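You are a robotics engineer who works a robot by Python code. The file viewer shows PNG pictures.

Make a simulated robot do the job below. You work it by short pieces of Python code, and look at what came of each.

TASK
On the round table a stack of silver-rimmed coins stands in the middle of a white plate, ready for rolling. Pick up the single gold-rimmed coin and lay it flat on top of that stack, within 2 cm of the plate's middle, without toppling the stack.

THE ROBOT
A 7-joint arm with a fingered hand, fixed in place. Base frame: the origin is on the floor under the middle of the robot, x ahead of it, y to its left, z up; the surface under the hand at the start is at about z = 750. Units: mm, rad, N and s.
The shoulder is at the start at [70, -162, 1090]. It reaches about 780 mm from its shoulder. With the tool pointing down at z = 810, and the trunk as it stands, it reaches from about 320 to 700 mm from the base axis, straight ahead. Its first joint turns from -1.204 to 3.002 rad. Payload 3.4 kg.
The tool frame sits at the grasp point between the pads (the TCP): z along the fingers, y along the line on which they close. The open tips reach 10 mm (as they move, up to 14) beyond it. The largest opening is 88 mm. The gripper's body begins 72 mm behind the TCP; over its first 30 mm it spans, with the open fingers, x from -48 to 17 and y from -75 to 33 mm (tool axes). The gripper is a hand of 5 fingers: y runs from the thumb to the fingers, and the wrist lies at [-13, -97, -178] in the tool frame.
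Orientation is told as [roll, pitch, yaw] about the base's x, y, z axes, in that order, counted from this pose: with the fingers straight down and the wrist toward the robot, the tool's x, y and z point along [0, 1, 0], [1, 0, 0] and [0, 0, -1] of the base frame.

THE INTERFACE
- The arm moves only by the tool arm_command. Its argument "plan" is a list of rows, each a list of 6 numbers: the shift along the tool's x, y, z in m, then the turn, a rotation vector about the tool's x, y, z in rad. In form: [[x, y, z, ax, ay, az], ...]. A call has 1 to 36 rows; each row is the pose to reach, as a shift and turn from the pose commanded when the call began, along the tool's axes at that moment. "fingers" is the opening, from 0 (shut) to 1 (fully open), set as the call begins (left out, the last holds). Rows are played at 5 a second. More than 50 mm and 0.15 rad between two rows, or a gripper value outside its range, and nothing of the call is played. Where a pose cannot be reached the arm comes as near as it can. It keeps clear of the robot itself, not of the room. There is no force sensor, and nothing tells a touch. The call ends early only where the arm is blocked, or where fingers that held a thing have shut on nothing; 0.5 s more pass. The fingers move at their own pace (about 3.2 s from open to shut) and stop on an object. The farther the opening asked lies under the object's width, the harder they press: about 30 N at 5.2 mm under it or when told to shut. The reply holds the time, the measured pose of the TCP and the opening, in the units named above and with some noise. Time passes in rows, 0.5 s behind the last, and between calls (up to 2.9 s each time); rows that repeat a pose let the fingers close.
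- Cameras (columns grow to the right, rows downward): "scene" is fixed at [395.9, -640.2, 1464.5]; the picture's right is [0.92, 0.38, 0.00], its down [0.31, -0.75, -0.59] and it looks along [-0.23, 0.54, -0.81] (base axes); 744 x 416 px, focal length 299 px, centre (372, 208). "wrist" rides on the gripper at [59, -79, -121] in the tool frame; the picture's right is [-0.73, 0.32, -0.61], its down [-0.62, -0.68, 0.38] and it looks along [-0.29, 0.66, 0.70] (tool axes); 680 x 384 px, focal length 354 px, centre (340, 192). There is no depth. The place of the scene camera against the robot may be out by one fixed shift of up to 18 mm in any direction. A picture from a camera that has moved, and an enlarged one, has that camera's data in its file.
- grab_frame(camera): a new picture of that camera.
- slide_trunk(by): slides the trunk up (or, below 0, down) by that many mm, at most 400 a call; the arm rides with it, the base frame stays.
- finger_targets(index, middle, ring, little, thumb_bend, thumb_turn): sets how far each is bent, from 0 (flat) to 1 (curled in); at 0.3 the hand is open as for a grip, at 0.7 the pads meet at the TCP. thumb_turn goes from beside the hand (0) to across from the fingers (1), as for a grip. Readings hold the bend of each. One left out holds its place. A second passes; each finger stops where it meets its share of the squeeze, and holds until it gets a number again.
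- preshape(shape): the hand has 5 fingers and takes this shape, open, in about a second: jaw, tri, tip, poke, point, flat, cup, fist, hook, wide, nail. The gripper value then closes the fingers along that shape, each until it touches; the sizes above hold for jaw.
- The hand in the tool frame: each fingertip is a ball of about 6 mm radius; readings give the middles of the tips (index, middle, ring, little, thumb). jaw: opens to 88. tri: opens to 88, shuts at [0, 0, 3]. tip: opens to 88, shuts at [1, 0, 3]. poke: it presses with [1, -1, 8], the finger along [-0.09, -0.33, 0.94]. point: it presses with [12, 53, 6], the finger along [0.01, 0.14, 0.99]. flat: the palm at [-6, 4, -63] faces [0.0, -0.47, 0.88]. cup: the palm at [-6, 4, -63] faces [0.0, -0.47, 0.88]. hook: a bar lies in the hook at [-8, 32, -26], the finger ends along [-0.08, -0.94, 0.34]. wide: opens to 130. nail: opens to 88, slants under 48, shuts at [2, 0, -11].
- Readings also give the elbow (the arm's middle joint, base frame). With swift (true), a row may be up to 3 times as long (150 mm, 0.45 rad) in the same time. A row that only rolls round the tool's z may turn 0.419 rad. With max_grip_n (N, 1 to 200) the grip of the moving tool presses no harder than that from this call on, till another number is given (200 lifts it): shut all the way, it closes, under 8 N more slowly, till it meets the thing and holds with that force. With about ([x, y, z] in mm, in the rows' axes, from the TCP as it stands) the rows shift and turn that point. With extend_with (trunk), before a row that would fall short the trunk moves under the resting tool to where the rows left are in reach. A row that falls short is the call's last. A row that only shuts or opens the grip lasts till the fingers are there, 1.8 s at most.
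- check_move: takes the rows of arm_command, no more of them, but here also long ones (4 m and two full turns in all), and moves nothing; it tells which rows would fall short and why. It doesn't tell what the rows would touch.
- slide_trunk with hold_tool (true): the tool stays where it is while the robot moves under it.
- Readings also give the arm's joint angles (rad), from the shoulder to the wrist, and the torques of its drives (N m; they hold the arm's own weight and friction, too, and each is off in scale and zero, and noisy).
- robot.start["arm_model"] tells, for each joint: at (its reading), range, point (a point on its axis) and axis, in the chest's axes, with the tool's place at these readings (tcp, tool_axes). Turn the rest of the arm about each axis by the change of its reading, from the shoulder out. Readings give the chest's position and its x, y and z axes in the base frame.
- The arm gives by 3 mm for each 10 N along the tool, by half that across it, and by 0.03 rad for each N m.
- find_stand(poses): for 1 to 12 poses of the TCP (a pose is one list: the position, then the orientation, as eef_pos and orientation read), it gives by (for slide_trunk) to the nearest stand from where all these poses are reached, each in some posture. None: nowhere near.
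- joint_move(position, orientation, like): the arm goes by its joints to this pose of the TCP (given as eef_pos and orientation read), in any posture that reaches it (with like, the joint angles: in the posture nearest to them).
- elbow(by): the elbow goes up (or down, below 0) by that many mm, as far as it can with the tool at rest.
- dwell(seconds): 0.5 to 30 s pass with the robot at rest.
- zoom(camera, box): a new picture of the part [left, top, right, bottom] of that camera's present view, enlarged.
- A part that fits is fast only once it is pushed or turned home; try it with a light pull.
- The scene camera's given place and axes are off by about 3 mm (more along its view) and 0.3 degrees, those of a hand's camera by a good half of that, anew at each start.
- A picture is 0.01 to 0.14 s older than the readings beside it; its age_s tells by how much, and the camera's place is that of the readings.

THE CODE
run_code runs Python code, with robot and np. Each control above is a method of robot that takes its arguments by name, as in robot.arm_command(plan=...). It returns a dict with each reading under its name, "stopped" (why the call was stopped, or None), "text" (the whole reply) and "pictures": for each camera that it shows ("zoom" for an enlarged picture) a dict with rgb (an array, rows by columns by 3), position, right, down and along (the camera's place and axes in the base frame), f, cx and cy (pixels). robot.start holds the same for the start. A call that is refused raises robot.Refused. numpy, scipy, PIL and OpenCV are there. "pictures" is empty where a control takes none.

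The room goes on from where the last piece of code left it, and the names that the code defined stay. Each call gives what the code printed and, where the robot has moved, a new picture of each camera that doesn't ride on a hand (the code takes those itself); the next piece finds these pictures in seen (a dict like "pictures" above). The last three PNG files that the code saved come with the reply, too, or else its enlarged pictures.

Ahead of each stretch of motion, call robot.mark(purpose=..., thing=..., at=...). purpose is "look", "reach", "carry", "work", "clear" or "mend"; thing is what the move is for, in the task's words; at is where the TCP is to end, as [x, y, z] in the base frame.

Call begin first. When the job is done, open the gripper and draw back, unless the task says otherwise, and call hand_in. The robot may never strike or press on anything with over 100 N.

Request:
begin()

```text
The code runs in /workdir/runs/start0.
time_s: 0.0
eef_pos: [535.9, -116.3, 1001.4]
orientation: [0.002, 0.0, -0.002]
finger_gap: 87.7
shape: jaw
bend: [0.3, 0.3, 0.3, 0.3, 0.3, 0.97]
fingertips: [[4.4, 49.2, 2.5], [-8.2, 49.8, 3.3], [-23.2, 50.1, 0.2], [-36.1, 47.3, -16.4], [0.5, -49.5, 1.7]]
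joint angles: [1.899, 0.749, -1.689, 1.897, -1.908, 1.337, -1.939]
joint torques: [11.72, -1.35, 5.14, -1.22, -0.41, -0.23, 0.03]
elbow: [304.0, -350.8, 1163.9]
trunk travel left (down, up): [-576.0, 364.0]
chest position: [0.9, -3.0, 1088.1]
chest axes: [[1.0, -0.0002, -0.0009], [0.0002, 1.0, 0.0016], [0.0009, -0.0016, 1.0]]
at 0 s; pictures: scene
```

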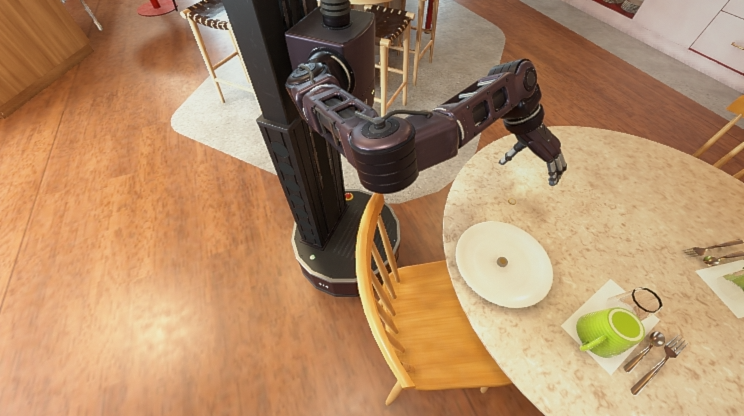

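```python
from PIL import Image
import json
print({k:v for k,v in robot.start.items() if k not in('pictures',)})
def save(p,name): Image.fromarray(np.asarray(p['rgb']).astype('uint8')).save(name)
def cam(p): return {k:v for k,v in p.items() if k!='rgb'}
z1=robot.zoom(camera='scene',box=[482,181,542,221])['pictures']['zoom']
z2=robot.zoom(camera='scene',box=[472,242,532,282])['pictures']['zoom']
w=robot.grab_frame(camera='wrist')['pictures']['wrist']
print(cam(z1),cam(z2),cam(w),z1['rgb'].shape)
save(z1,'z1.png');save(z2,'z2.png');save(w,'w.png')
```

```text
{'stopped': None, 'text': 'time_s: 0.0\neef_pos: [535.9, -116.3, 1001.4]\norientation: [0.002, 0.0, -0.002]\nfinger_gap: 87.7\nshape: jaw\nbend: [0.3, 0.3, 0.3, 0.3, 0.3, 0.97]\nfingertips: [[4.4, 49.2, 2.5], [-8.2, 49.8, 3.3], [-23.2, 50.1, 0.2], [-36.1, 47.3, -16.4], [0.5, -49.5, 1.7]]\njoint angles: [1.899, 0.749, -1.689, 1.897, -1.908, 1.337, -1.939]\njoint torques: [11.72, -1.35, 5.14, -1.22, -0.41, -0.23, 0.03]\nelbow: [304.0, -350.8, 1163.9]\ntrunk travel left (down, up): [-576.0, 364.0]\nchest position: [0.9, -3.0, 1088.1]\nchest axes: [[1.0, -0.0002, -0.0009], [0.0002, 1.0, 0.0016], [0.0009, -0.0016, 1.0]]', 'time_s': 0.0, 'eef_pos': [535.9, -116.3, 1001.4], 'orientation': [0.002, 0.0, -0.002], 'finger_gap': 87.7, 'shape': 'jaw', 'bend': [0.3, 0.3, 0.3, 0.3, 0.3, 0.97], 'fingertips': [[4.4, 49.2, 2.5], [-8.2, 49.8, 3.3], [-23.2, 50.1, 0.2], [-36.1, 47.3, -16.4], [0.5, -49.5, 1.7]], 'joint angles': [1.899, 0.749, -1.689, 1.897, -1.908, 1.337, -1.939], 'joint torques': [11.72, -1.35, 5.14, -1.22, -0.41, -0.23, 0.03], 'elbow': [304.0, -350.8, 1163.9], 'trunk travel left (down, up)': [-576.0, 364.0], 'chest position': [0.9, -3.0, 1088.1], 'chest axes': [[1.0, -0.0002, -0.0009], [0.0002, 1.0, 0.0016], [0.0009, -0.0016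, 1.0]], 'arm_model': {'at': [1.89944, 0.74944, -1.68965, 1.897, -1.90695, 1.33657, -1.93854], 'range': [[-1.15192, 2.96706], [-0.40143, 2.56563], [-2.56563, 2.56563], [0.03491, 2.51327], [-2.86234, 2.86234], [-1.41372, 1.41372], [-3.00197, 3.00197]], 'point': [[69.0, -93.4, 0.2], [69.0, -159.9, 0.3], [133.2, -223.0, 22.4], [302.4, -349.5, 76.9], [362.4, -285.5, 86.2], [437.1, -124.5, 90.5], [470.3, -124.7, 46.6]], 'axis': [[0.0, -1.0, 0.0016], [0.3236, -0.0015, -0.9462], [0.6926, -0.6809, 0.238], [-0.2449, 0.0883, 0.9655], [0.4207, 0.9069, 0.0238], [-0.7438, 0.3598, -0.5632], [0.6028, -0.0029, -0.7979]], 'slides': [False, False, False, False, False, False, False], 'tcp': [534.2, -112.5, -87.3], 'tool_axes': [[0.002, 1.0, -0.0021], [1.0, -0.002, 0.0012], [0.0012, -0.0021, -1.0]]}}
{'position': array([ 395.9, -640.2, 1464.5]), 'right': array([0.9231, 0.3845, 0.    ]), 'down': array([ 0.3108, -0.7463, -0.5886]), 'along': array([-0.2263,  0.5433, -0.8085]), 'f': 3110.4, 'cx': -1084.0, 'cy': 280.8, 'age_s': 0.077} {'position': array([ 395.9, -640.2, 1464.5]), 'right': array([0.9231, 0.3845, 0.    ]), 'down': array([ 0.3108, -0.7463, -0.5886]), 'along': array([-0.2263,  0.5433, -0.8085]), 'f': 3110.4, 'cx': -980.0, 'cy': -353.6, 'age_s': 0.077} {'position': array([ 457.7,  -56.7, 1122.1]), 'right': array([ 0.3223, -0.7279,  0.6052]), 'down': array([-0.6826, -0.6217, -0.3842]), 'along': array([ 0.6559, -0.2893, -0.6972]), 'f': 354.1, 'cx': 340.0, 'cy': 192.0, 'age_s': 0.042} (416, 744, 3)
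at 0 s; pictures: z1.png, z2.png, w.png
```

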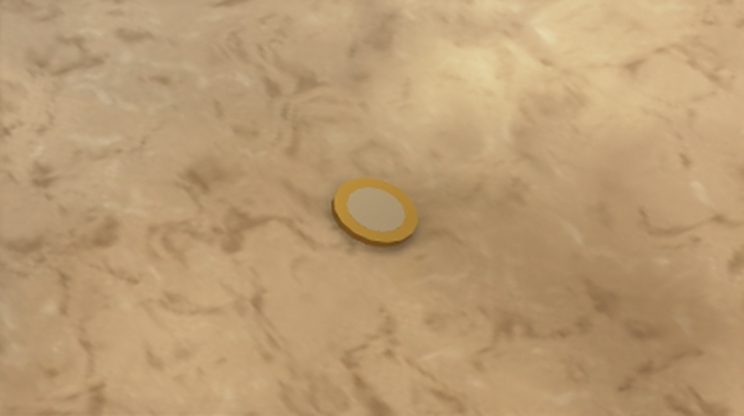

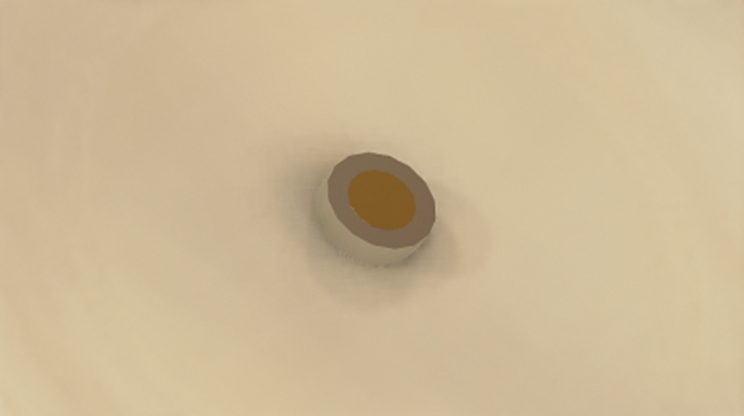

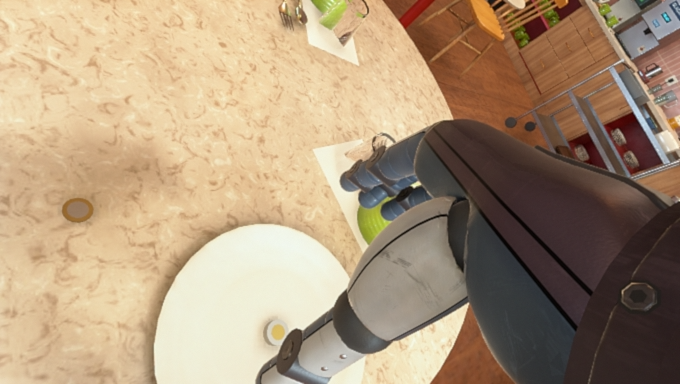

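```python
w1=robot.zoom(camera='wrist',box=[28,182,128,238])['pictures']['zoom']
w2=robot.zoom(camera='wrist',box=[227,303,327,359])['pictures']['zoom']
print(cam(w1),cam(w2),w1['rgb'].shape)
save(w1,'w1.png');save(w2,'w2.png')
s3=robot.zoom(camera='scene',box=[405,195,605,315])['pictures']['zoom'];save(s3,'s3.png');print(cam(s3))
def ray(p,u,v):
    d=np.array(p['along'])+np.array(p['right'])*(u-p['cx'])/p['f']+np.array(p['down'])*(v-p['cy'])/p['f']
    return np.array(p['position'],float),d/np.linalg.norm(d)
def onz(p,u,v,z):
    o,d=ray(p,u,v);return o+d*(z-o[2])/d[2]
def proj(p,X):
    d=np.array(X)-np.array(p['position']);M=np.array([p['right'],p['down'],p['along']]).T
    c=np.linalg.solve(M,d.T).T
    return np.stack([p['cx']+p['f']*c[...,0]/c[...,2],p['cy']+p['f']*c[...,1]/c[...,2]],-1)
def tri(rs):
    A=sum(np.eye(3)-np.outer(d,d) for o,d in rs);b=sum((np.eye(3)-np.outer(d,d))@o for o,d in rs)
    X=np.linalg.solve(A,b);return X,[np.linalg.norm(np.cross(X-o,d)) for o,d in rs]
print(tri([ray(z1,376,210),ray(w,78,209)]),tri([ray(z2,382,200),ray(w,278,331)]))
print(onz(z1,376,210,752),onz(w,78,209,752))
```

```text
{'position': array([ 457.7,  -56.7, 1122.1]), 'right': array([ 0.3223, -0.7279,  0.6052]), 'down': array([-0.6826, -0.6217, -0.3842]), 'along': array([ 0.6559, -0.2893, -0.6972]), 'f': 2407.8, 'cx': 2121.6, 'cy': 69.6, 'age_s': 0.042} {'position': array([ 457.7,  -56.7, 1122.1]), 'right': array([ 0.3223, -0.7279,  0.6052]), 'down': array([-0.6826, -0.6217, -0.3842]), 'along': array([ 0.6559, -0.2893, -0.6972]), 'f': 2407.8, 'cx': 768.4, 'cy': -753.2, 'age_s': 0.042} (384, 680, 3)
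{'position': array([ 395.9, -640.2, 1464.5]), 'right': array([0.9231, 0.3845, 0.    ]), 'down': array([ 0.3108, -0.7463, -0.5886]), 'along': array([-0.2263,  0.5433, -0.8085]), 'f': 1036.8, 'cx': -89.1, 'cy': 45.1, 'age_s': 0.077}
(array([573.01097409,   9.8749923 , 767.54187402]), [np.float64(1.8266950443517014), np.float64(1.8266950443520282)]) (array([ 574.58005529, -203.50366551,  776.76623364]), [np.float64(2.9651256341367453), np.float64(2.9651256341365477)])
[575.05250298  23.61164065 752.        ] [580.0634516   13.10246847 752.        ]
at 0 s; pictures: w1.png, w2.png, s3.png
```

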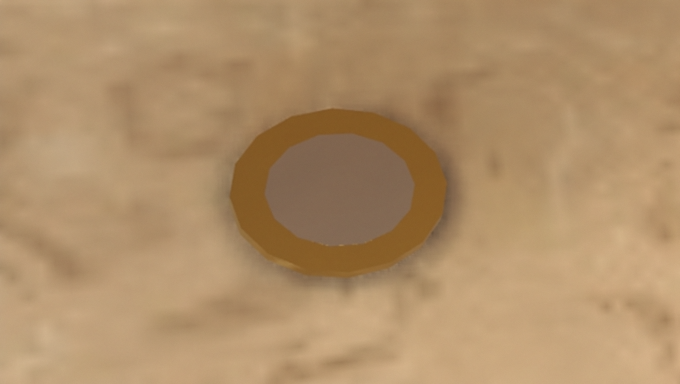

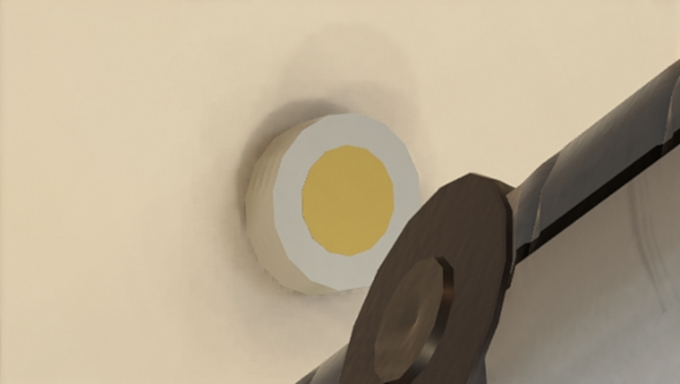

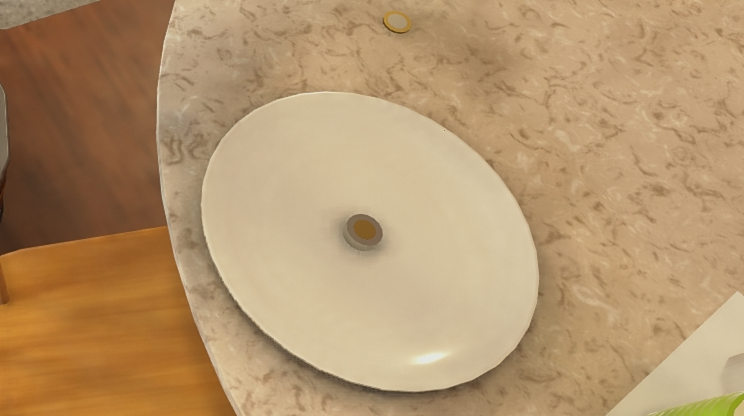

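```python
import cv2
from scipy.optimize import least_squares
from scipy.spatial.transform import Rotation as Rot
def region(p,seed,tol=14,blur=3):
    im=cv2.GaussianBlur(np.asarray(p['rgb']).astype('uint8'),(blur,blur),0)
    lab=cv2.cvtColor(im,cv2.COLOR_RGB2LAB).astype(float)
    c=lab[seed[1]-3:seed[1]+4,seed[0]-3:seed[0]+4].mean((0,1))
    d=np.linalg.norm((lab-c)*[0.4,1,1],axis=2)
    m=(d<tol).astype('uint8');n,l=cv2.connectedComponents(m)
    m=(l==l[seed[1],seed[0]]).astype('uint8')
    cs,_=cv2.findContours(m,cv2.RETR_EXTERNAL,cv2.CHAIN_APPROX_NONE)
    return max(cs,key=len)[:,0,:].astype(float)+0.5
def circ(p,c,z):
    P=np.array([onz(p,u,v,z) for u,v in c])[:,:2]
    r=least_squares(lambda x:np.linalg.norm(P-x[:2],axis=1)-x[2],[*P.mean(0),10],loss='soft_l1',f_scale=0.2)
    return np.round([r.x[0],r.x[1],2*r.x[2],np.std(r.fun)],2)
C={}
for nm,p,s in [('w1 in',w1,(340,190)),('w1 out',w1,(430,190)),('z1 in',z1,(376,209)),('z1 out',z1,(410,218)),('w2 in',w2,(347,200)),('w2 out',w2,(345,130)),('z2 in',z2,(382,200)),('z2 out',z2,(368,161))]:
    c=region(p,s,tol=11 if 'in' in nm else 8);C[nm]=c
    print(nm,len(c),c.mean(0).round(1),[circ(p,c,z) for z in (752,765,777)])
```

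```text
w1 in 372 [339.6 189.9] [array([5.7967e+02, 1.2660e+01, 1.5710e+01, 7.0000e-02]), array([5.7539e+02, 1.0220e+01, 1.5160e+01, 7.0000e-02]), array([5.7143e+02, 7.9700e+00, 1.4650e+01, 7.0000e-02])]
w1 out 551 [337.1 193.2] [array([5.7944e+02, 1.2490e+01, 2.3010e+01, 1.8000e-01]), array([5.7516e+02, 1.0060e+01, 2.2200e+01, 1.7000e-01]), array([5.7121e+02, 7.8200e+00, 2.1460e+01, 1.7000e-01])]
z1 in 142 [376.  209.8] [array([5.7503e+02, 2.3740e+01, 1.5580e+01, 1.0000e-01]), array([5.7177e+02, 1.1620e+01, 1.5290e+01, 1.0000e-01]), array([5.6875e+02, 4.4000e-01, 1.5030e+01, 1.0000e-01])]
z1 out 206 [375.9 210. ] [array([5.7495e+02, 2.3640e+01, 2.2710e+01, 1.2000e-01]), array([5.7169e+02, 1.1530e+01, 2.2300e+01, 1.2000e-01]), array([5.6867e+02, 3.5000e-01, 2.1920e+01, 1.2000e-01])]
w2 in 281 [347.8 200.7] [array([ 5.8539e+02, -2.1503e+02,  1.6160e+01,  7.0000e-02]), array([ 5.8090e+02, -2.0947e+02,  1.5600e+01,  7.0000e-02]), array([ 5.7676e+02, -2.0433e+02,  1.5070e+01,  6.0000e-02])]
w2 out 1377 [315.3 232.7] [array([ 581.43, -212.58,   36.09,    3.47]), array([ 577.09, -207.1 ,   34.82,    3.35]), array([ 573.08, -202.05,   33.65,    3.24])]
z2 in 179 [381.8 200.2] [array([ 5.7779e+02, -1.8863e+02,  1.6210e+01,  9.0000e-02]), array([ 5.7447e+02, -1.9687e+02,  1.5920e+01,  9.0000e-02]), array([ 5.7140e+02, -2.0448e+02,  1.5650e+01,  9.0000e-02])]
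z2 out 285 [381.7 201.1] [array([ 5.7775e+02, -1.8881e+02,  2.5920e+01,  1.1000e-01]), array([ 5.7443e+02, -1.9705e+02,  2.5440e+01,  1.1000e-01]), array([ 5.7137e+02, -2.0465e+02,  2.5010e+01,  1.0000e-01])]
at 0 s; pictures: none, as the robot has not moved
```

```python
R0=np.array([[0,1,0],[1,0,0],[0,0,-1.]]).T
def Rof(o): return Rot.from_euler('xyz',o).as_matrix()@R0
cmd={'p':np.array(robot.start['eef_pos'],float),'R':Rof([0,0,0])}
def rows_for(pts,Rs=None):
    rows=[]
    for i,p in enumerate(pts):
        R=cmd['R'] if Rs is None else Rs[i]
        rows.append([*(cmd['R'].T@(np.array(p)-cmd['p'])/1000),*Rot.from_matrix(cmd['R'].T@R).as_rotvec()])
    return [[float(x) for x in r] for r in rows]
def show(r):
    for k in ('time_s','stopped','eef_pos','orientation','finger_gap','bend','fingertips','joint torques'): print(k,r.get(k))
def play(pts,Rs=None,**kw):
    global last
    r=robot.arm_command(plan=rows_for(pts,Rs),**kw)
    cmd['p']=np.array(pts[-1],float)
    if Rs is not None: cmd['R']=Rs[-1]
    last=r;show(r);return r
def line(p,n,ease=True):
    t=np.arange(1,n+1)/n
    s=(1-np.cos(np.pi*t))/2 if ease else t
    return [cmd['p']+(np.array(p)-cmd['p'])*k for k in s]
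tgt=np.array([579.5,10.5,815.])
print(robot.check_move(plan=rows_for([tgt,[579.5,10.5,750],[579.5,10.5,820],[580,-210,820],[580,-210,765]]))['text'])
robot.mark(purpose='reach',thing='gold-rimmed coin',at=[579.5,10.5,755])
r=robot.preshape(shape='nail');show(r)
r=play(line(tgt,11),fingers=34/88)
print(r['pictures'].keys())
wa=robot.grab_frame(camera='wrist')['pictures']['wrist'];save(wa,'wa.png');print(cam(wa))
print(proj(wa,[579.6,12.6,752]))
```

```text
every row is in reach
fingertips at the last pose, as now bent (base frame): [[628.0, -204.0, 763.0], [629.0, -218.0, 762.0], [629.0, -232.0, 765.0], [627.0, -245.0, 781.0], [529.0, -208.0, 764.0]]
time_s 0.9
stopped None
eef_pos [535.8, -116.2, 1001.1]
orientation [0.002, 0.001, -0.004]
finger_gap 88.0
bend [0.31, 0.9, 0.92, 0.92, 0.33, 0.97]
fingertips [[0.0, 48.8, 1.9], [-8.4, -3.4, -35.4], [-20.5, -5.6, -41.5], [-31.0, -6.8, -46.2], [0.5, -49.5, 1.7]]
joint torques [12.17, -1.74, 5.38, -1.42, -0.3, -0.24, -0.03]
time_s 4.2
stopped None
eef_pos [579.2, 11.4, 815.1]
orientation [0.002, 0.001, -0.002]
finger_gap 33.7
bend [0.63, 0.93, 0.95, 0.96, 0.43, 1.0]
fingertips [[1.3, 22.9, -10.2], [-6.1, -2.7, -38.8], [-20.9, -5.8, -45.8], [-32.0, -7.0, -52.0], [1.0, -23.8, -11.3]]
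joint torques [14.16, -0.34, 4.75, -0.66, -0.35, 0.01, 0.04]
dict_keys([])
{'position': array([502.2,  70.8, 936.7]), 'right': array([ 0.3226, -0.7288,  0.6039]), 'down': array([-0.6842, -0.6205, -0.3833]), 'along': array([ 0.6541, -0.2894, -0.6989]), 'f': 354.1, 'cx': 340.0, 'cy': 192.0, 'age_s': 0.031}
[260.48882299 289.22253769]
at 4 s; pictures: scene, wa.png
```

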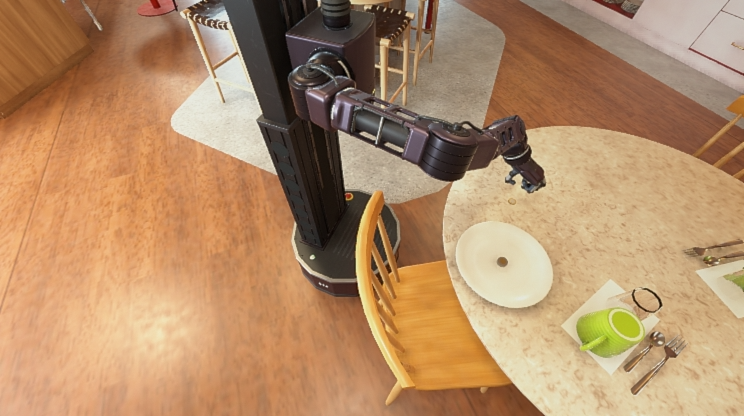

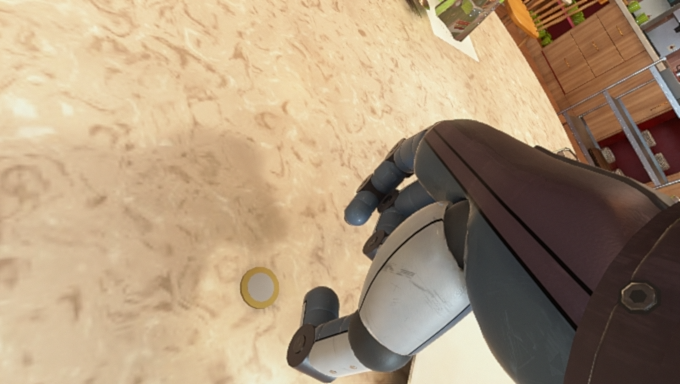

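```python
wa1=robot.zoom(camera='wrist',box=[203,256,316,320])['pictures']['zoom'];save(wa1,'a1.png')
wa2=robot.zoom(camera='wrist',box=[220,180,460,340])['pictures']['zoom'];save(wa2,'a2.png')
sa=robot.zoom(camera='scene',box=[480,160,570,212])['pictures']['zoom'];save(sa,'a3.png')
c=region(wa1,(340,192),tol=11);C['wa1']=c
for z in (745,750,752,755,760): print(z,circ(wa1,c,z),circ(w1,C['w1 in'],z))
def cen(p,c,z): 
    k=circ(p,c,z);X=np.array([k[0],k[1],z]);o=np.array(p['position']);d=X-o;return o,d/np.linalg.norm(d)
print(tri([cen(wa1,c,752),cen(w1,C['w1 in'],752)]))
np.set_printoptions(suppress=True,precision=2)
def tips(r): return np.array(r['eef_pos'])+np.array(r['fingertips'])@Rof(r['orientation']).T
T=tips(last);print(T);print(proj(wa2,T));print(proj(sa,T))
```

```text
745 [5.8382e+02 1.0720e+01 1.6240e+01 7.0000e-02] [5.8198e+02 1.3970e+01 1.6010e+01 7.0000e-02]
750 [5.8169e+02 1.2280e+01 1.5820e+01 7.0000e-02] [5.8033e+02 1.3030e+01 1.5800e+01 7.0000e-02]
752 [5.8084e+02 1.2910e+01 1.5650e+01 7.0000e-02] [5.7967e+02 1.2660e+01 1.5710e+01 7.0000e-02]
755 [5.7956e+02 1.3850e+01 1.5390e+01 6.0000e-02] [5.7868e+02 1.2100e+01 1.5590e+01 7.0000e-02]
760 [5.7743e+02 1.5420e+01 1.4970e+01 6.0000e-02] [5.7703e+02 1.1160e+01 1.5370e+01 7.0000e-02]
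(array([580.30170604,  12.82330959, 751.85210302]), [np.float64(0.5629030368675448), np.float64(0.5629030368677035)])
[[602.11  12.63 825.28]
 [576.53   5.23 853.89]
 [573.4   -9.58 860.86]
 [572.19 -20.69 867.04]
 [555.41  12.42 826.43]]
[[379.07  84.29]
 [487.5  174.98]
 [587.48 237.95]
 [671.72 278.87]
 [294.67 306.56]]
[[428.41 247.89]
 [383.63 186.9 ]
 [377.96 201.76]
 [378.37 212.37]
 [289.92 206.33]]
at 4 s; pictures: a1.png, a2.png, a3.png
```

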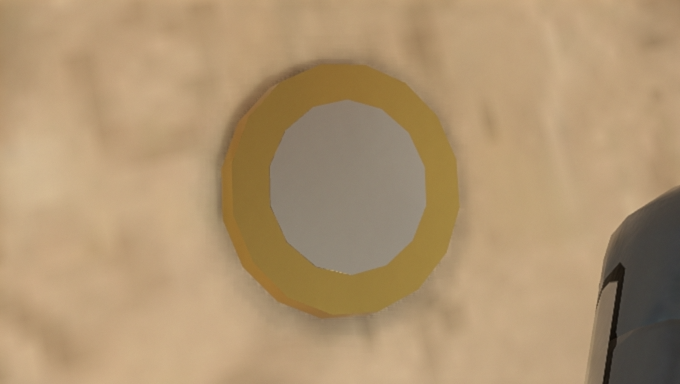

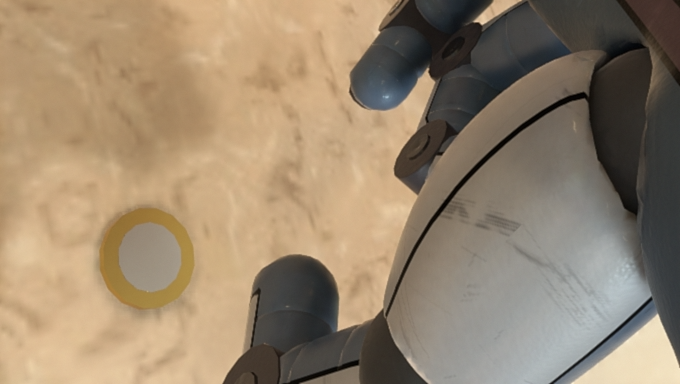

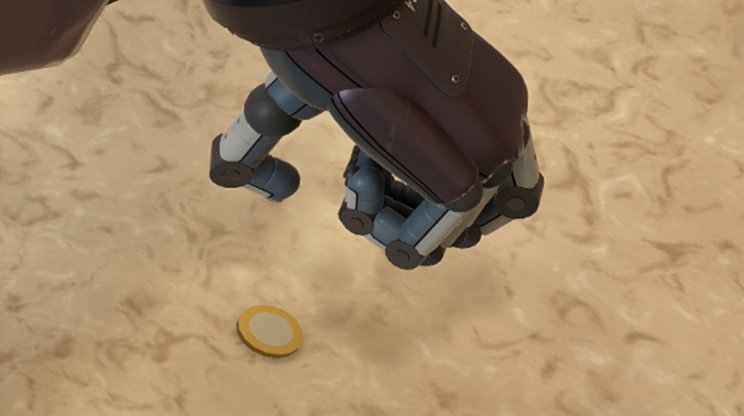

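```python
g=robot.grab_frame(camera='wrist');print(g.keys(),g['text'][:300])
robot.mark(purpose='reach',thing='gold-rimmed coin',at=[581,11.4,746])
r=play(line([581.2,10.6,751.5],6))
wb=robot.zoom(camera='wrist',box=[230,190,440,310])['pictures']['zoom'];save(wb,'b1.png');print(cam(wb))
sb=robot.zoom(camera='scene',box=[478,178,550,218])['pictures']['zoom'];save(sb,'b2.png')
T=tips(last);print(T[[0,4]]);print(proj(wb,T[[0,4]]),proj(wb,[580.7,12.8,752]))
```

```text
dict_keys(['stopped', 'text', 'taken', 'pictures']) taken
time_s 5.9
stopped None
eef_pos [581.1, 12.5, 752.4]
orientation [0.002, 0.001, -0.002]
finger_gap 33.7
bend [0.63, 0.93, 0.95, 0.96, 0.43, 1.0]
fingertips [[1.3, 22.9, -10.2], [-6.1, -2.7, -38.8], [-20.9, -5.8, -45.8], [-32.0, -7.0, -52.0], [1.0, -23.8, -11.3]]
joint torques [13.54, -0.51, 4.52, -0.7, -0.29, -0.13, -0.04]
{'position': array([502.6,  70.5, 872.7]), 'right': array([ 0.32, -0.73,  0.61]), 'down': array([-0.68, -0.62, -0.38]), 'along': array([ 0.66, -0.29, -0.7 ]), 'f': 1133.1, 'cx': 356.0, 'cy': 6.4, 'age_s': 0.053}
[[604.01  13.73 762.58]
 [557.31  13.52 763.73]]
[[407.5   65.33]
 [294.85 358.46]] [311.5  221.46]
at 6 s; pictures: scene, b1.png, b2.png
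```

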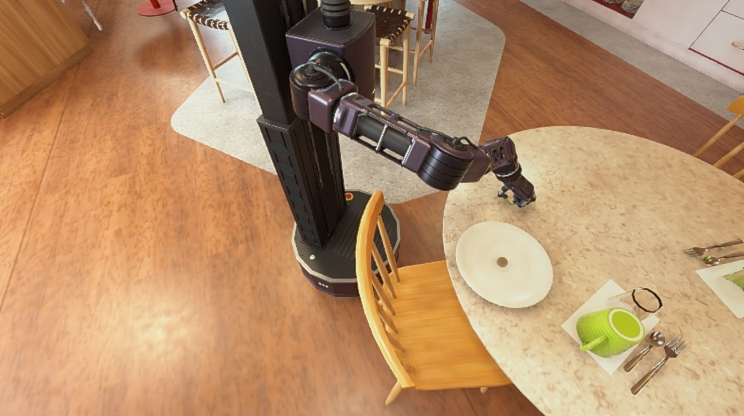

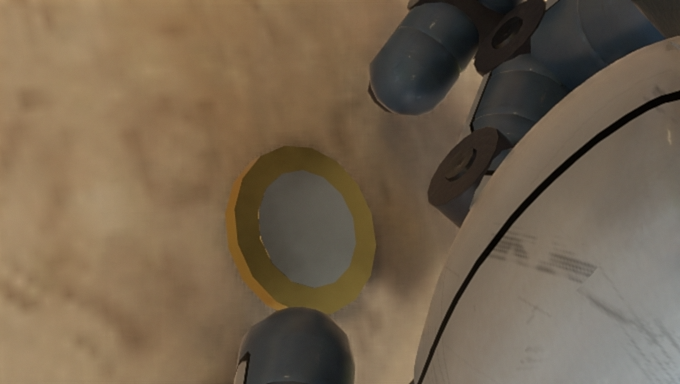

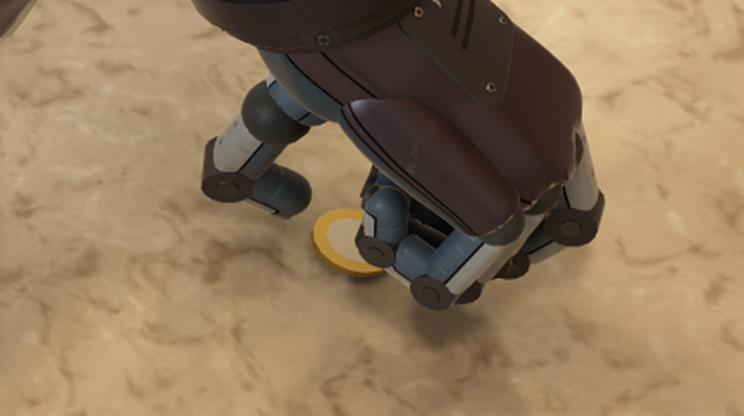

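```python
c=region(wb,(307,228),tol=10);C['wb']=c
for z in (748,750,751,752,753,755): print(z,circ(wb,c,z),circ(wa1,C['wa1'],z),circ(w1,C['w1 in'],z))
ps=[robot.grab_frame(camera='wrist')['pictures']['wrist'] for i in range(6)]
for p in ps: print(p['position'],np.round(p['along']*1000,1))
im=np.asarray(wb['rgb']).astype('uint8').copy()
for u,v in c: im[int(v),int(u)]=(255,0,0)
T=tips(last)
for t in T[[0,4]]:
    for z in (t[2],756,750):
        u,v=proj(wb,[t[0],t[1],z]);cv2.circle(im,(int(u),int(v)),2,(0,255,0),-1)
Image.fromarray(im).resize((1360,768)).save('o.png')
```

```text
748 [582.17  10.91  16.05   0.08] [582.54  11.66  15.99   0.07] [580.99  13.41  15.88   0.07]
750 [580.89  11.86  15.79   0.08] [581.69  12.28  15.82   0.07] [580.33  13.03  15.8    0.07]
751 [580.25  12.34  15.66   0.08] [581.26  12.6   15.73   0.07] [580.    12.85  15.76   0.07]
752 [579.62  12.82  15.54   0.08] [580.84  12.91  15.65   0.07] [579.67  12.66  15.71   0.07]
753 [578.98  13.3   15.41   0.08] [580.41  13.22  15.56   0.07] [579.34  12.47  15.67   0.07]
755 [577.7   14.25  15.15   0.07] [579.56  13.85  15.39   0.06] [578.68  12.1   15.59   0.07]
[502.6  70.5 872.7] [ 655.8 -290.  -697. ]
[502.6  70.5 872.7] [ 655.8 -290.  -697. ]
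[502.6  70.5 872.7] [ 655.8 -290.  -697. ]
[502.6  70.5 872.7] [ 655.8 -290.  -697. ]
[502.6  70.5 872.7] [ 655.8 -290.  -697. ]
[502.6  70.5 872.7] [ 655.8 -290.  -697. ]
at 6 s; pictures: o.png
```

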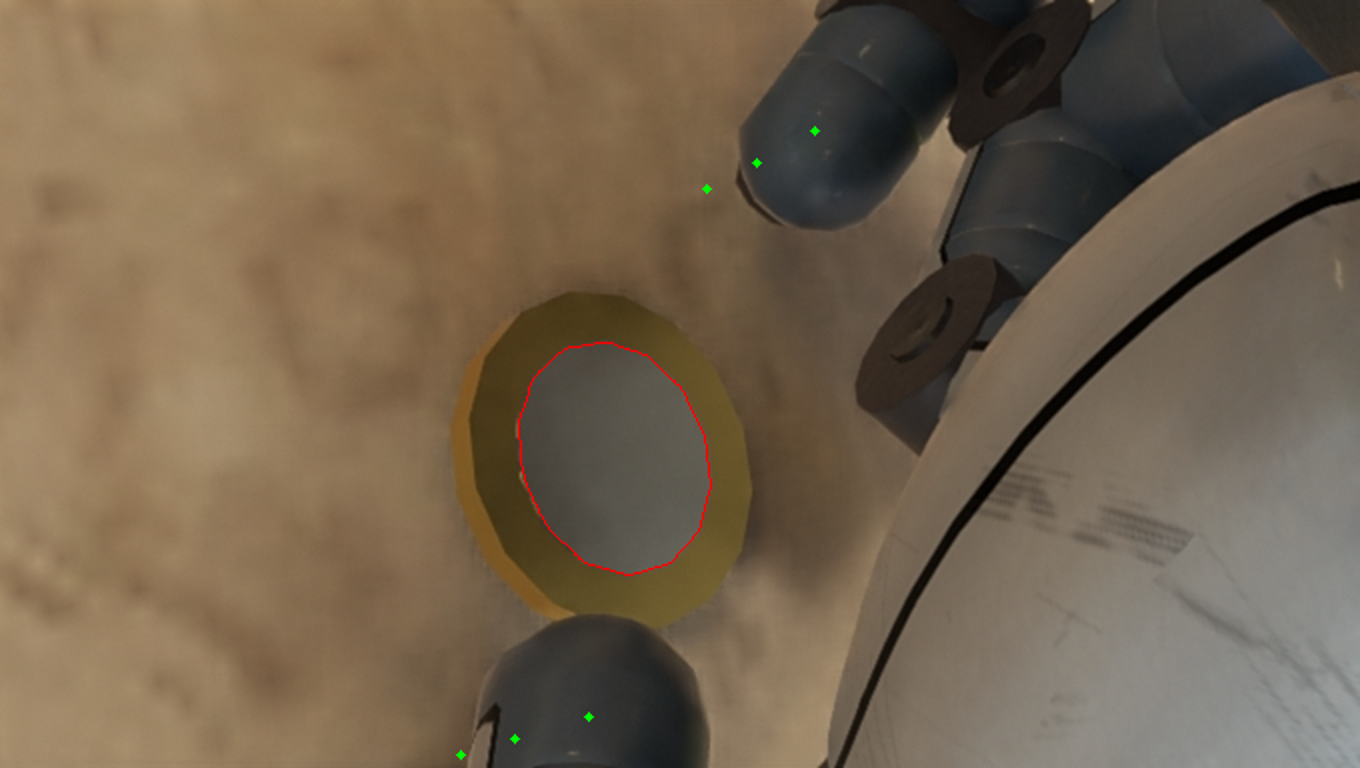

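```python
r=play(line([581.0,10.1,744.2],3))
wc=robot.zoom(camera='wrist',box=[230,190,440,310])['pictures']['zoom'];save(wc,'b1.png');print(cam(wc))
sb=robot.zoom(camera='scene',box=[478,178,550,218])['pictures']['zoom'];save(sb,'b2.png')
u,v=proj(wc,[580.3,12.4,751]);c=region(wc,(int(u),int(v)),tol=10)
for z in (750,751,752): print(z,circ(wc,c,z))
```

```text
time_s 6.8
stopped None
eef_pos [580.6, 11.9, 746.1]
orientation [0.002, 0.0, -0.004]
finger_gap 33.7
bend [0.64, 0.93, 0.95, 0.96, 0.43, 1.0]
fingertips [[1.6, 23.5, -10.8], [-6.1, -2.7, -38.8], [-20.9, -5.8, -45.8], [-32.0, -7.0, -52.0], [1.0, -23.8, -11.3]]
joint torques [12.35, -0.91, 4.11, -0.33, -0.28, -0.29, 0.0]
{'position': array([502.1,  71. , 866.1]), 'right': array([ 0.32, -0.73,  0.61]), 'down': array([-0.68, -0.62, -0.38]), 'along': array([ 0.66, -0.29, -0.7 ]), 'f': 1133.1, 'cx': 356.0, 'cy': 6.4, 'age_s': 0.051}
750 [580.15  13.65  15.78   0.1 ]
751 [579.48  14.14  15.64   0.1 ]
752 [578.81  14.64  15.51   0.1 ]
at 7 s; pictures: scene, b1.png, b2.png
```

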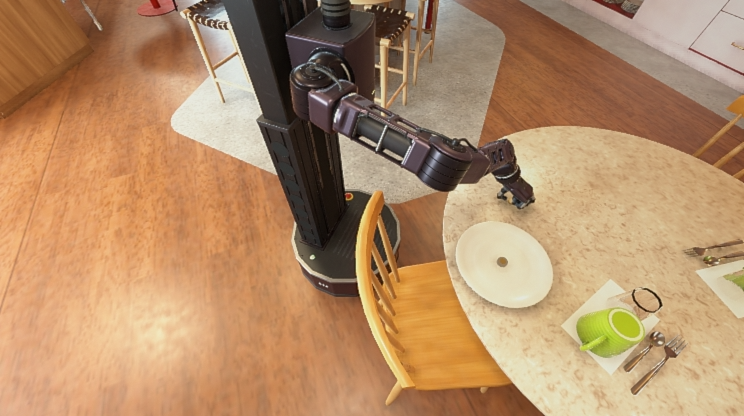

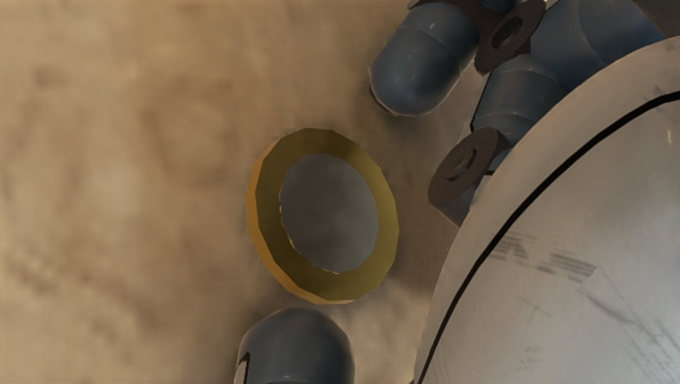

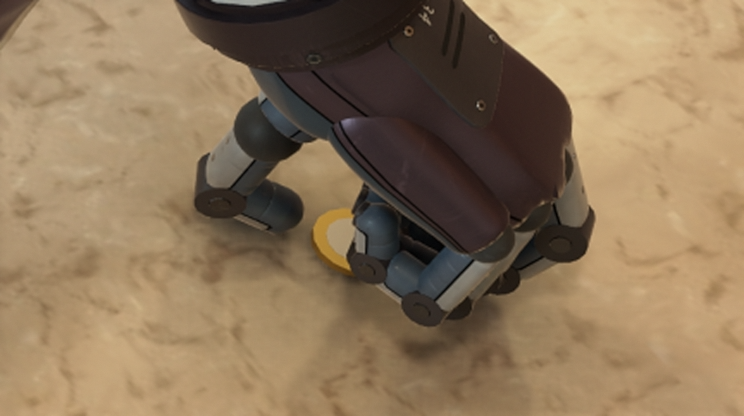

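```python
r=play([cmd['p']],fingers=0,max_grip_n=5)
wd=robot.zoom(camera='wrist',box=[230,190,440,310])['pictures']['zoom'];save(wd,'b1.png');print(cam(wd))
sb=robot.zoom(camera='scene',box=[478,178,550,218])['pictures']['zoom'];save(sb,'b2.png');print(r['text'])
```

```text
time_s 8.3
stopped None
eef_pos [580.6, 10.8, 746.8]
orientation [0.002, 0.001, -0.002]
finger_gap 17.3
bend [0.72, 0.96, 0.97, 0.99, 0.5, 1.0]
fingertips [[2.2, 13.9, -9.7], [-7.6, -3.4, -44.4], [-21.1, -5.9, -48.8], [-29.8, -6.8, -54.9], [1.7, -17.4, -11.1]]
joint torques [13.01, 0.07, 3.62, -0.3, -0.14, -0.08, -0.01]
{'position': array([502.3,  69.8, 865.7]), 'right': array([ 0.32, -0.73,  0.6 ]), 'down': array([-0.68, -0.62, -0.38]), 'along': array([ 0.66, -0.29, -0.7 ]), 'f': 1133.1, 'cx': 356.0, 'cy': 6.4, 'age_s': 0.047}
time_s: 8.3
eef_pos: [580.6, 10.8, 746.8]
orientation: [0.002, 0.001, -0.002]
finger_gap: 17.3
shape: nail
bend: [0.72, 0.96, 0.97, 0.99, 0.5, 1.0]
fingertips: [[2.2, 13.9, -9.7], [-7.6, -3.4, -44.4], [-21.1, -5.9, -48.8], [-29.8, -6.8, -54.9], [1.7, -17.4, -11.1]]
joint angles: [1.443, 0.239, -1.977, 1.407, -2.36, 1.0, -1.564]
joint torques: [13.01, 0.07, 3.62, -0.3, -0.14, -0.08, -0.01]
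elbow: [372.4, -211.7, 1039.1]
joints allow a turn about the tool's z of: [1.222, -0.698]
trunk travel left (down, up): [-576.0, 364.0]
chest position: [1.7, -1.7, 1088.1]
chest axes: [[1.0, 0.0, -0.0007], [0.0, 1.0, 0.001], [0.0007, -0.001, 1.0]]
at 8 s; pictures: scene, b1.png, b2.png
```

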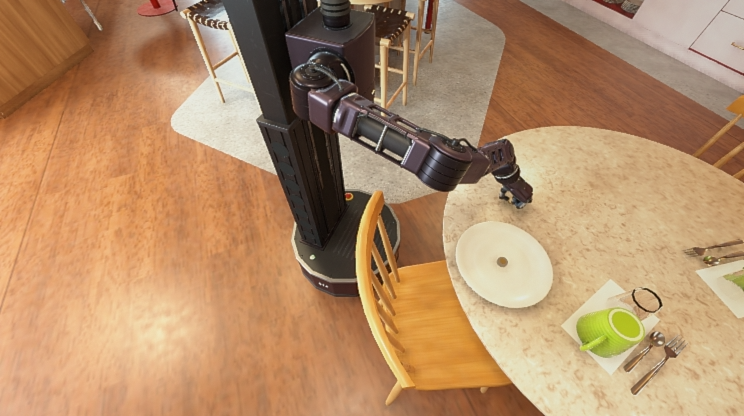

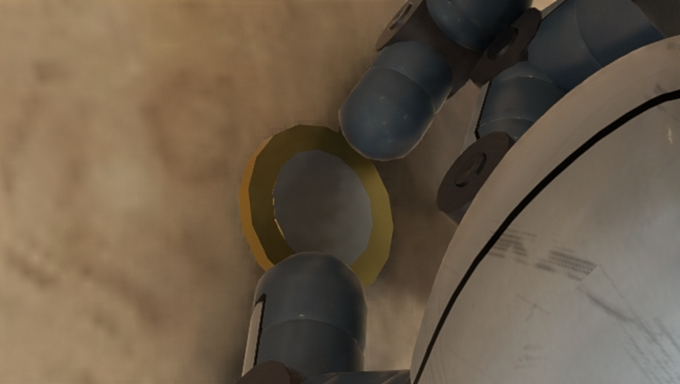

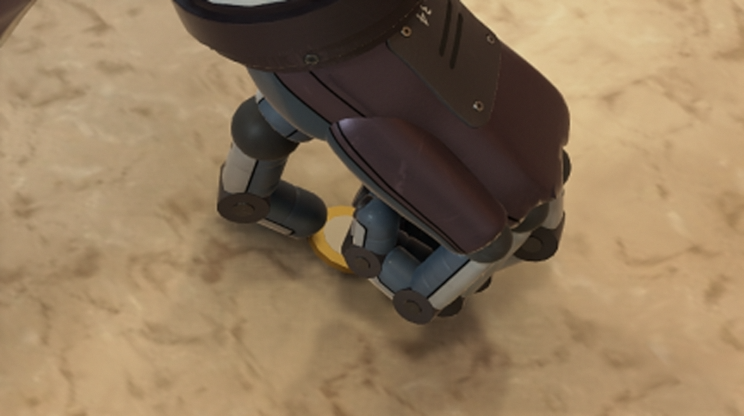

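```python
robot.mark(purpose='carry',thing='gold-rimmed coin',at=[581,11,776])
r=play([cmd['p']+[0,0,8*k] for k in (1,2,3,4)])
we=robot.zoom(camera='wrist',box=[230,190,440,310])['pictures']['zoom'];save(we,'b1.png');print(cam(we))
sb=robot.zoom(camera='scene',box=[480,172,552,212])['pictures']['zoom'];save(sb,'b2.png')
```

```text
time_s 9.6
stopped None
eef_pos [580.0, 11.6, 775.9]
orientation [0.002, 0.001, -0.002]
finger_gap 16.4
bend [0.72, 0.99, 1.0, 1.0, 0.5, 1.0]
fingertips [[2.2, 13.9, -9.7], [-7.2, -1.9, -46.7], [-21.0, -5.0, -53.1], [-30.9, -5.5, -58.1], [1.7, -17.4, -11.1]]
joint torques [13.39, -0.28, 4.54, -0.58, -0.37, -0.13, -0.01]
{'position': array([501. ,  69.7, 897.7]), 'right': array([ 0.32, -0.73,  0.61]), 'down': array([-0.68, -0.62, -0.38]), 'along': array([ 0.66, -0.29, -0.7 ]), 'f': 1133.1, 'cx': 356.0, 'cy': 6.4, 'age_s': 0.044}
at 10 s; pictures: scene, b1.png, b2.png
```

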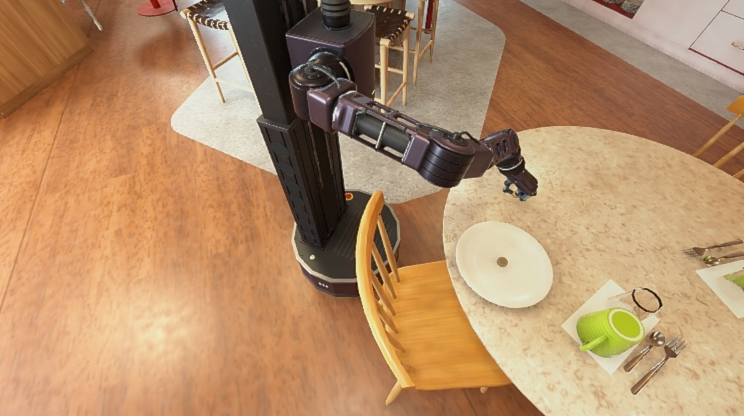

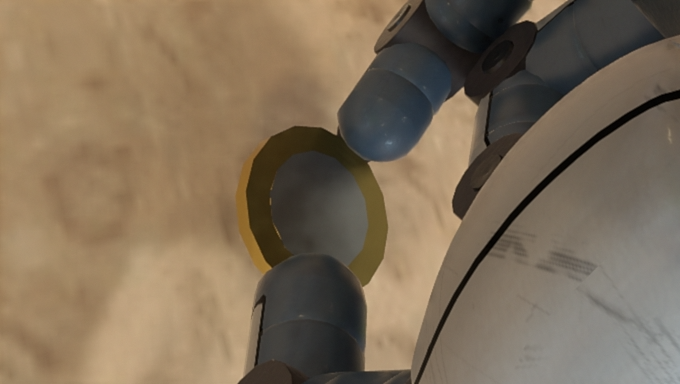

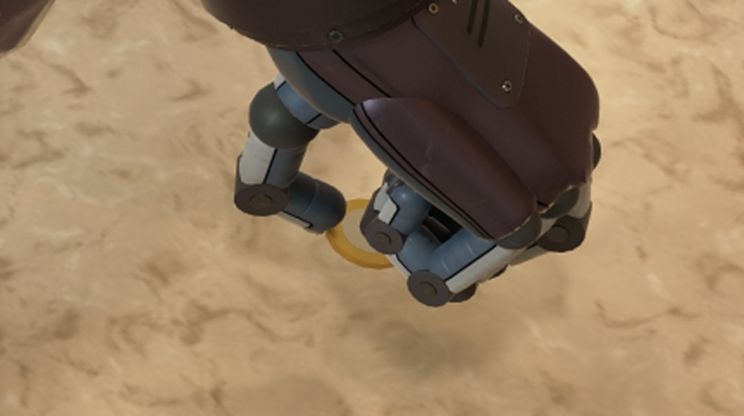

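```python
robot.mark(purpose='carry',thing='gold-rimmed coin',at=[582,-211,762])
p0=cmd['p'].copy();p1=np.array([582,-212,810.]);n=12
pts=[]
for k in range(1,n+1):
    t=k/n;s=(1-np.cos(np.pi*t))/2
    p=p0+(p1-p0)*s;p[2]=p0[2]+(p1[2]-p0[2])*(1-(1-t)**3)+10*np.sin(np.pi*t)**2
    pts.append(p)
r=play(pts)
wf=robot.zoom(camera='wrist',box=[210,210,400,320])['pictures']['zoom'];save(wf,'b1.png');print(cam(wf))
sf=robot.zoom(camera='scene',box=[465,222,565,278])['pictures']['zoom'];save(sf,'b2.png')
rf=last
```

```text
time_s 12.3
stopped None
eef_pos [581.2, -208.9, 809.6]
orientation [0.002, 0.001, -0.002]
finger_gap 16.4
bend [0.72, 0.99, 1.0, 1.0, 0.5, 1.0]
fingertips [[2.2, 13.9, -9.7], [-7.2, -1.9, -46.7], [-20.7, -4.6, -54.3], [-31.0, -5.6, -57.9], [1.7, -17.4, -11.1]]
joint torques [12.37, -0.32, 4.89, -0.82, -0.32, -0.23, 0.04]
{'position': array([ 501.9, -150.7,  930.7]), 'right': array([ 0.32, -0.73,  0.6 ]), 'down': array([-0.68, -0.62, -0.38]), 'along': array([ 0.65, -0.29, -0.7 ]), 'f': 1236.1, 'cx': 462.2, 'cy': -62.8, 'age_s': 0.053}
at 12 s; pictures: scene, b1.png, b2.png
```

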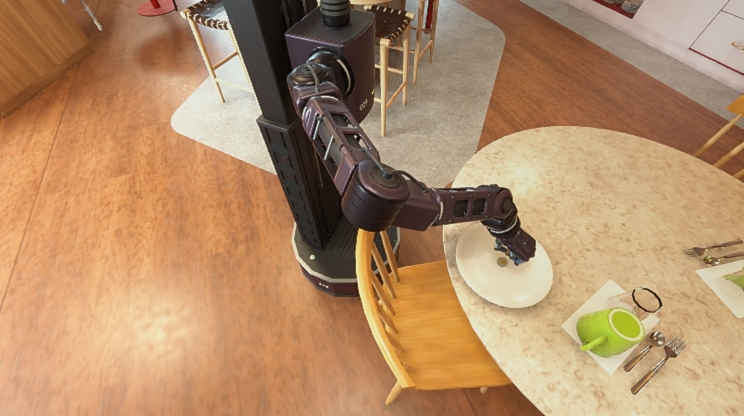

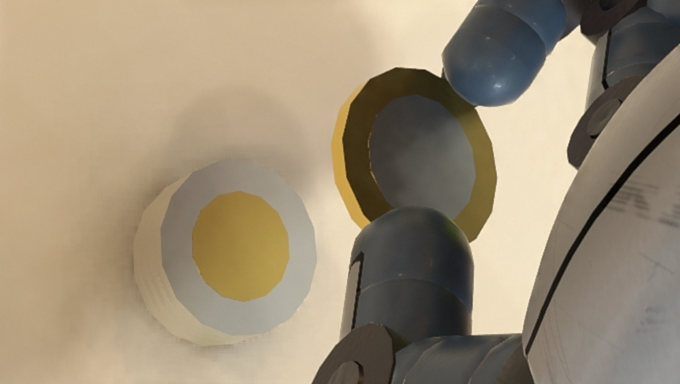

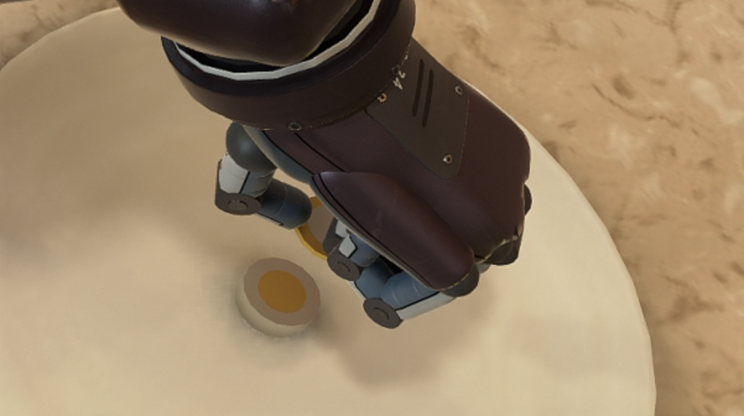

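```python
wg=robot.zoom(camera='wrist',box=[270,222,383,286])['pictures']['zoom']
Image.fromarray(np.clip((np.asarray(wg['rgb'])/255.)**0.6*255,0,255).astype('uint8')).resize((1360,768),Image.BICUBIC).save('g1.png');print(cam(wg))
wh=robot.zoom(camera='wrist',box=[220,248,333,312])['pictures']['zoom'];Image.fromarray(np.asarray(wh['rgb']).astype('uint8')).resize((1360,768),Image.BICUBIC).save('g2.png')
c=region(wh,(340,192),tol=14);C['wh']=c
for z in (760,763,764,765,766,767,770): print(z,circ(wh,c,z),circ(w2,C['w2 in'],z),circ(z2,C['z2 in'],z))
print(tri([cen(wh,c,765),cen(w2,C['w2 in'],765)]))
sg=robot.zoom(camera='scene',box=[484,244,528,270])['pictures']['zoom'];save(sg,'g3.png')
```

```text
{'position': array([ 501.9, -150.7,  930.7]), 'right': array([ 0.32, -0.73,  0.6 ]), 'down': array([-0.68, -0.62, -0.38]), 'along': array([ 0.65, -0.29, -0.7 ]), 'f': 2124.5, 'cx': 421.0, 'cy': -180.0, 'age_s': 0.053}
760 [ 582.68 -210.42   16.47    0.07] [ 582.63 -211.6    15.82    0.07] [ 575.74 -193.7    16.03    0.09]
763 [ 581.26 -209.37   16.18    0.07] [ 581.59 -210.32   15.68    0.07] [ 574.98 -195.6    15.96    0.09]
764 [ 580.79 -209.03   16.09    0.07] [ 581.25 -209.89   15.64    0.07] [ 574.72 -196.24   15.94    0.09]
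765 [ 580.31 -208.68   15.99    0.07] [ 580.9  -209.47   15.6     0.07] [ 574.47 -196.87   15.92    0.09]
766 [ 579.84 -208.33   15.89    0.07] [ 580.56 -209.04   15.55    0.07] [ 574.21 -197.51   15.9     0.09]
767 [ 579.37 -207.98   15.8     0.07] [ 580.21 -208.61   15.51    0.07] [ 573.96 -198.14   15.87    0.09]
770 [ 577.95 -206.93   15.51    0.06] [ 579.18 -207.33   15.38    0.07] [ 573.19 -200.04   15.81    0.09]
(array([ 580.71, -209.15,  764.78]), [np.float64(0.4309585342427863), np.float64(0.4309585342426799)])
at 12 s; pictures: g1.png, g2.png, g3.png
```

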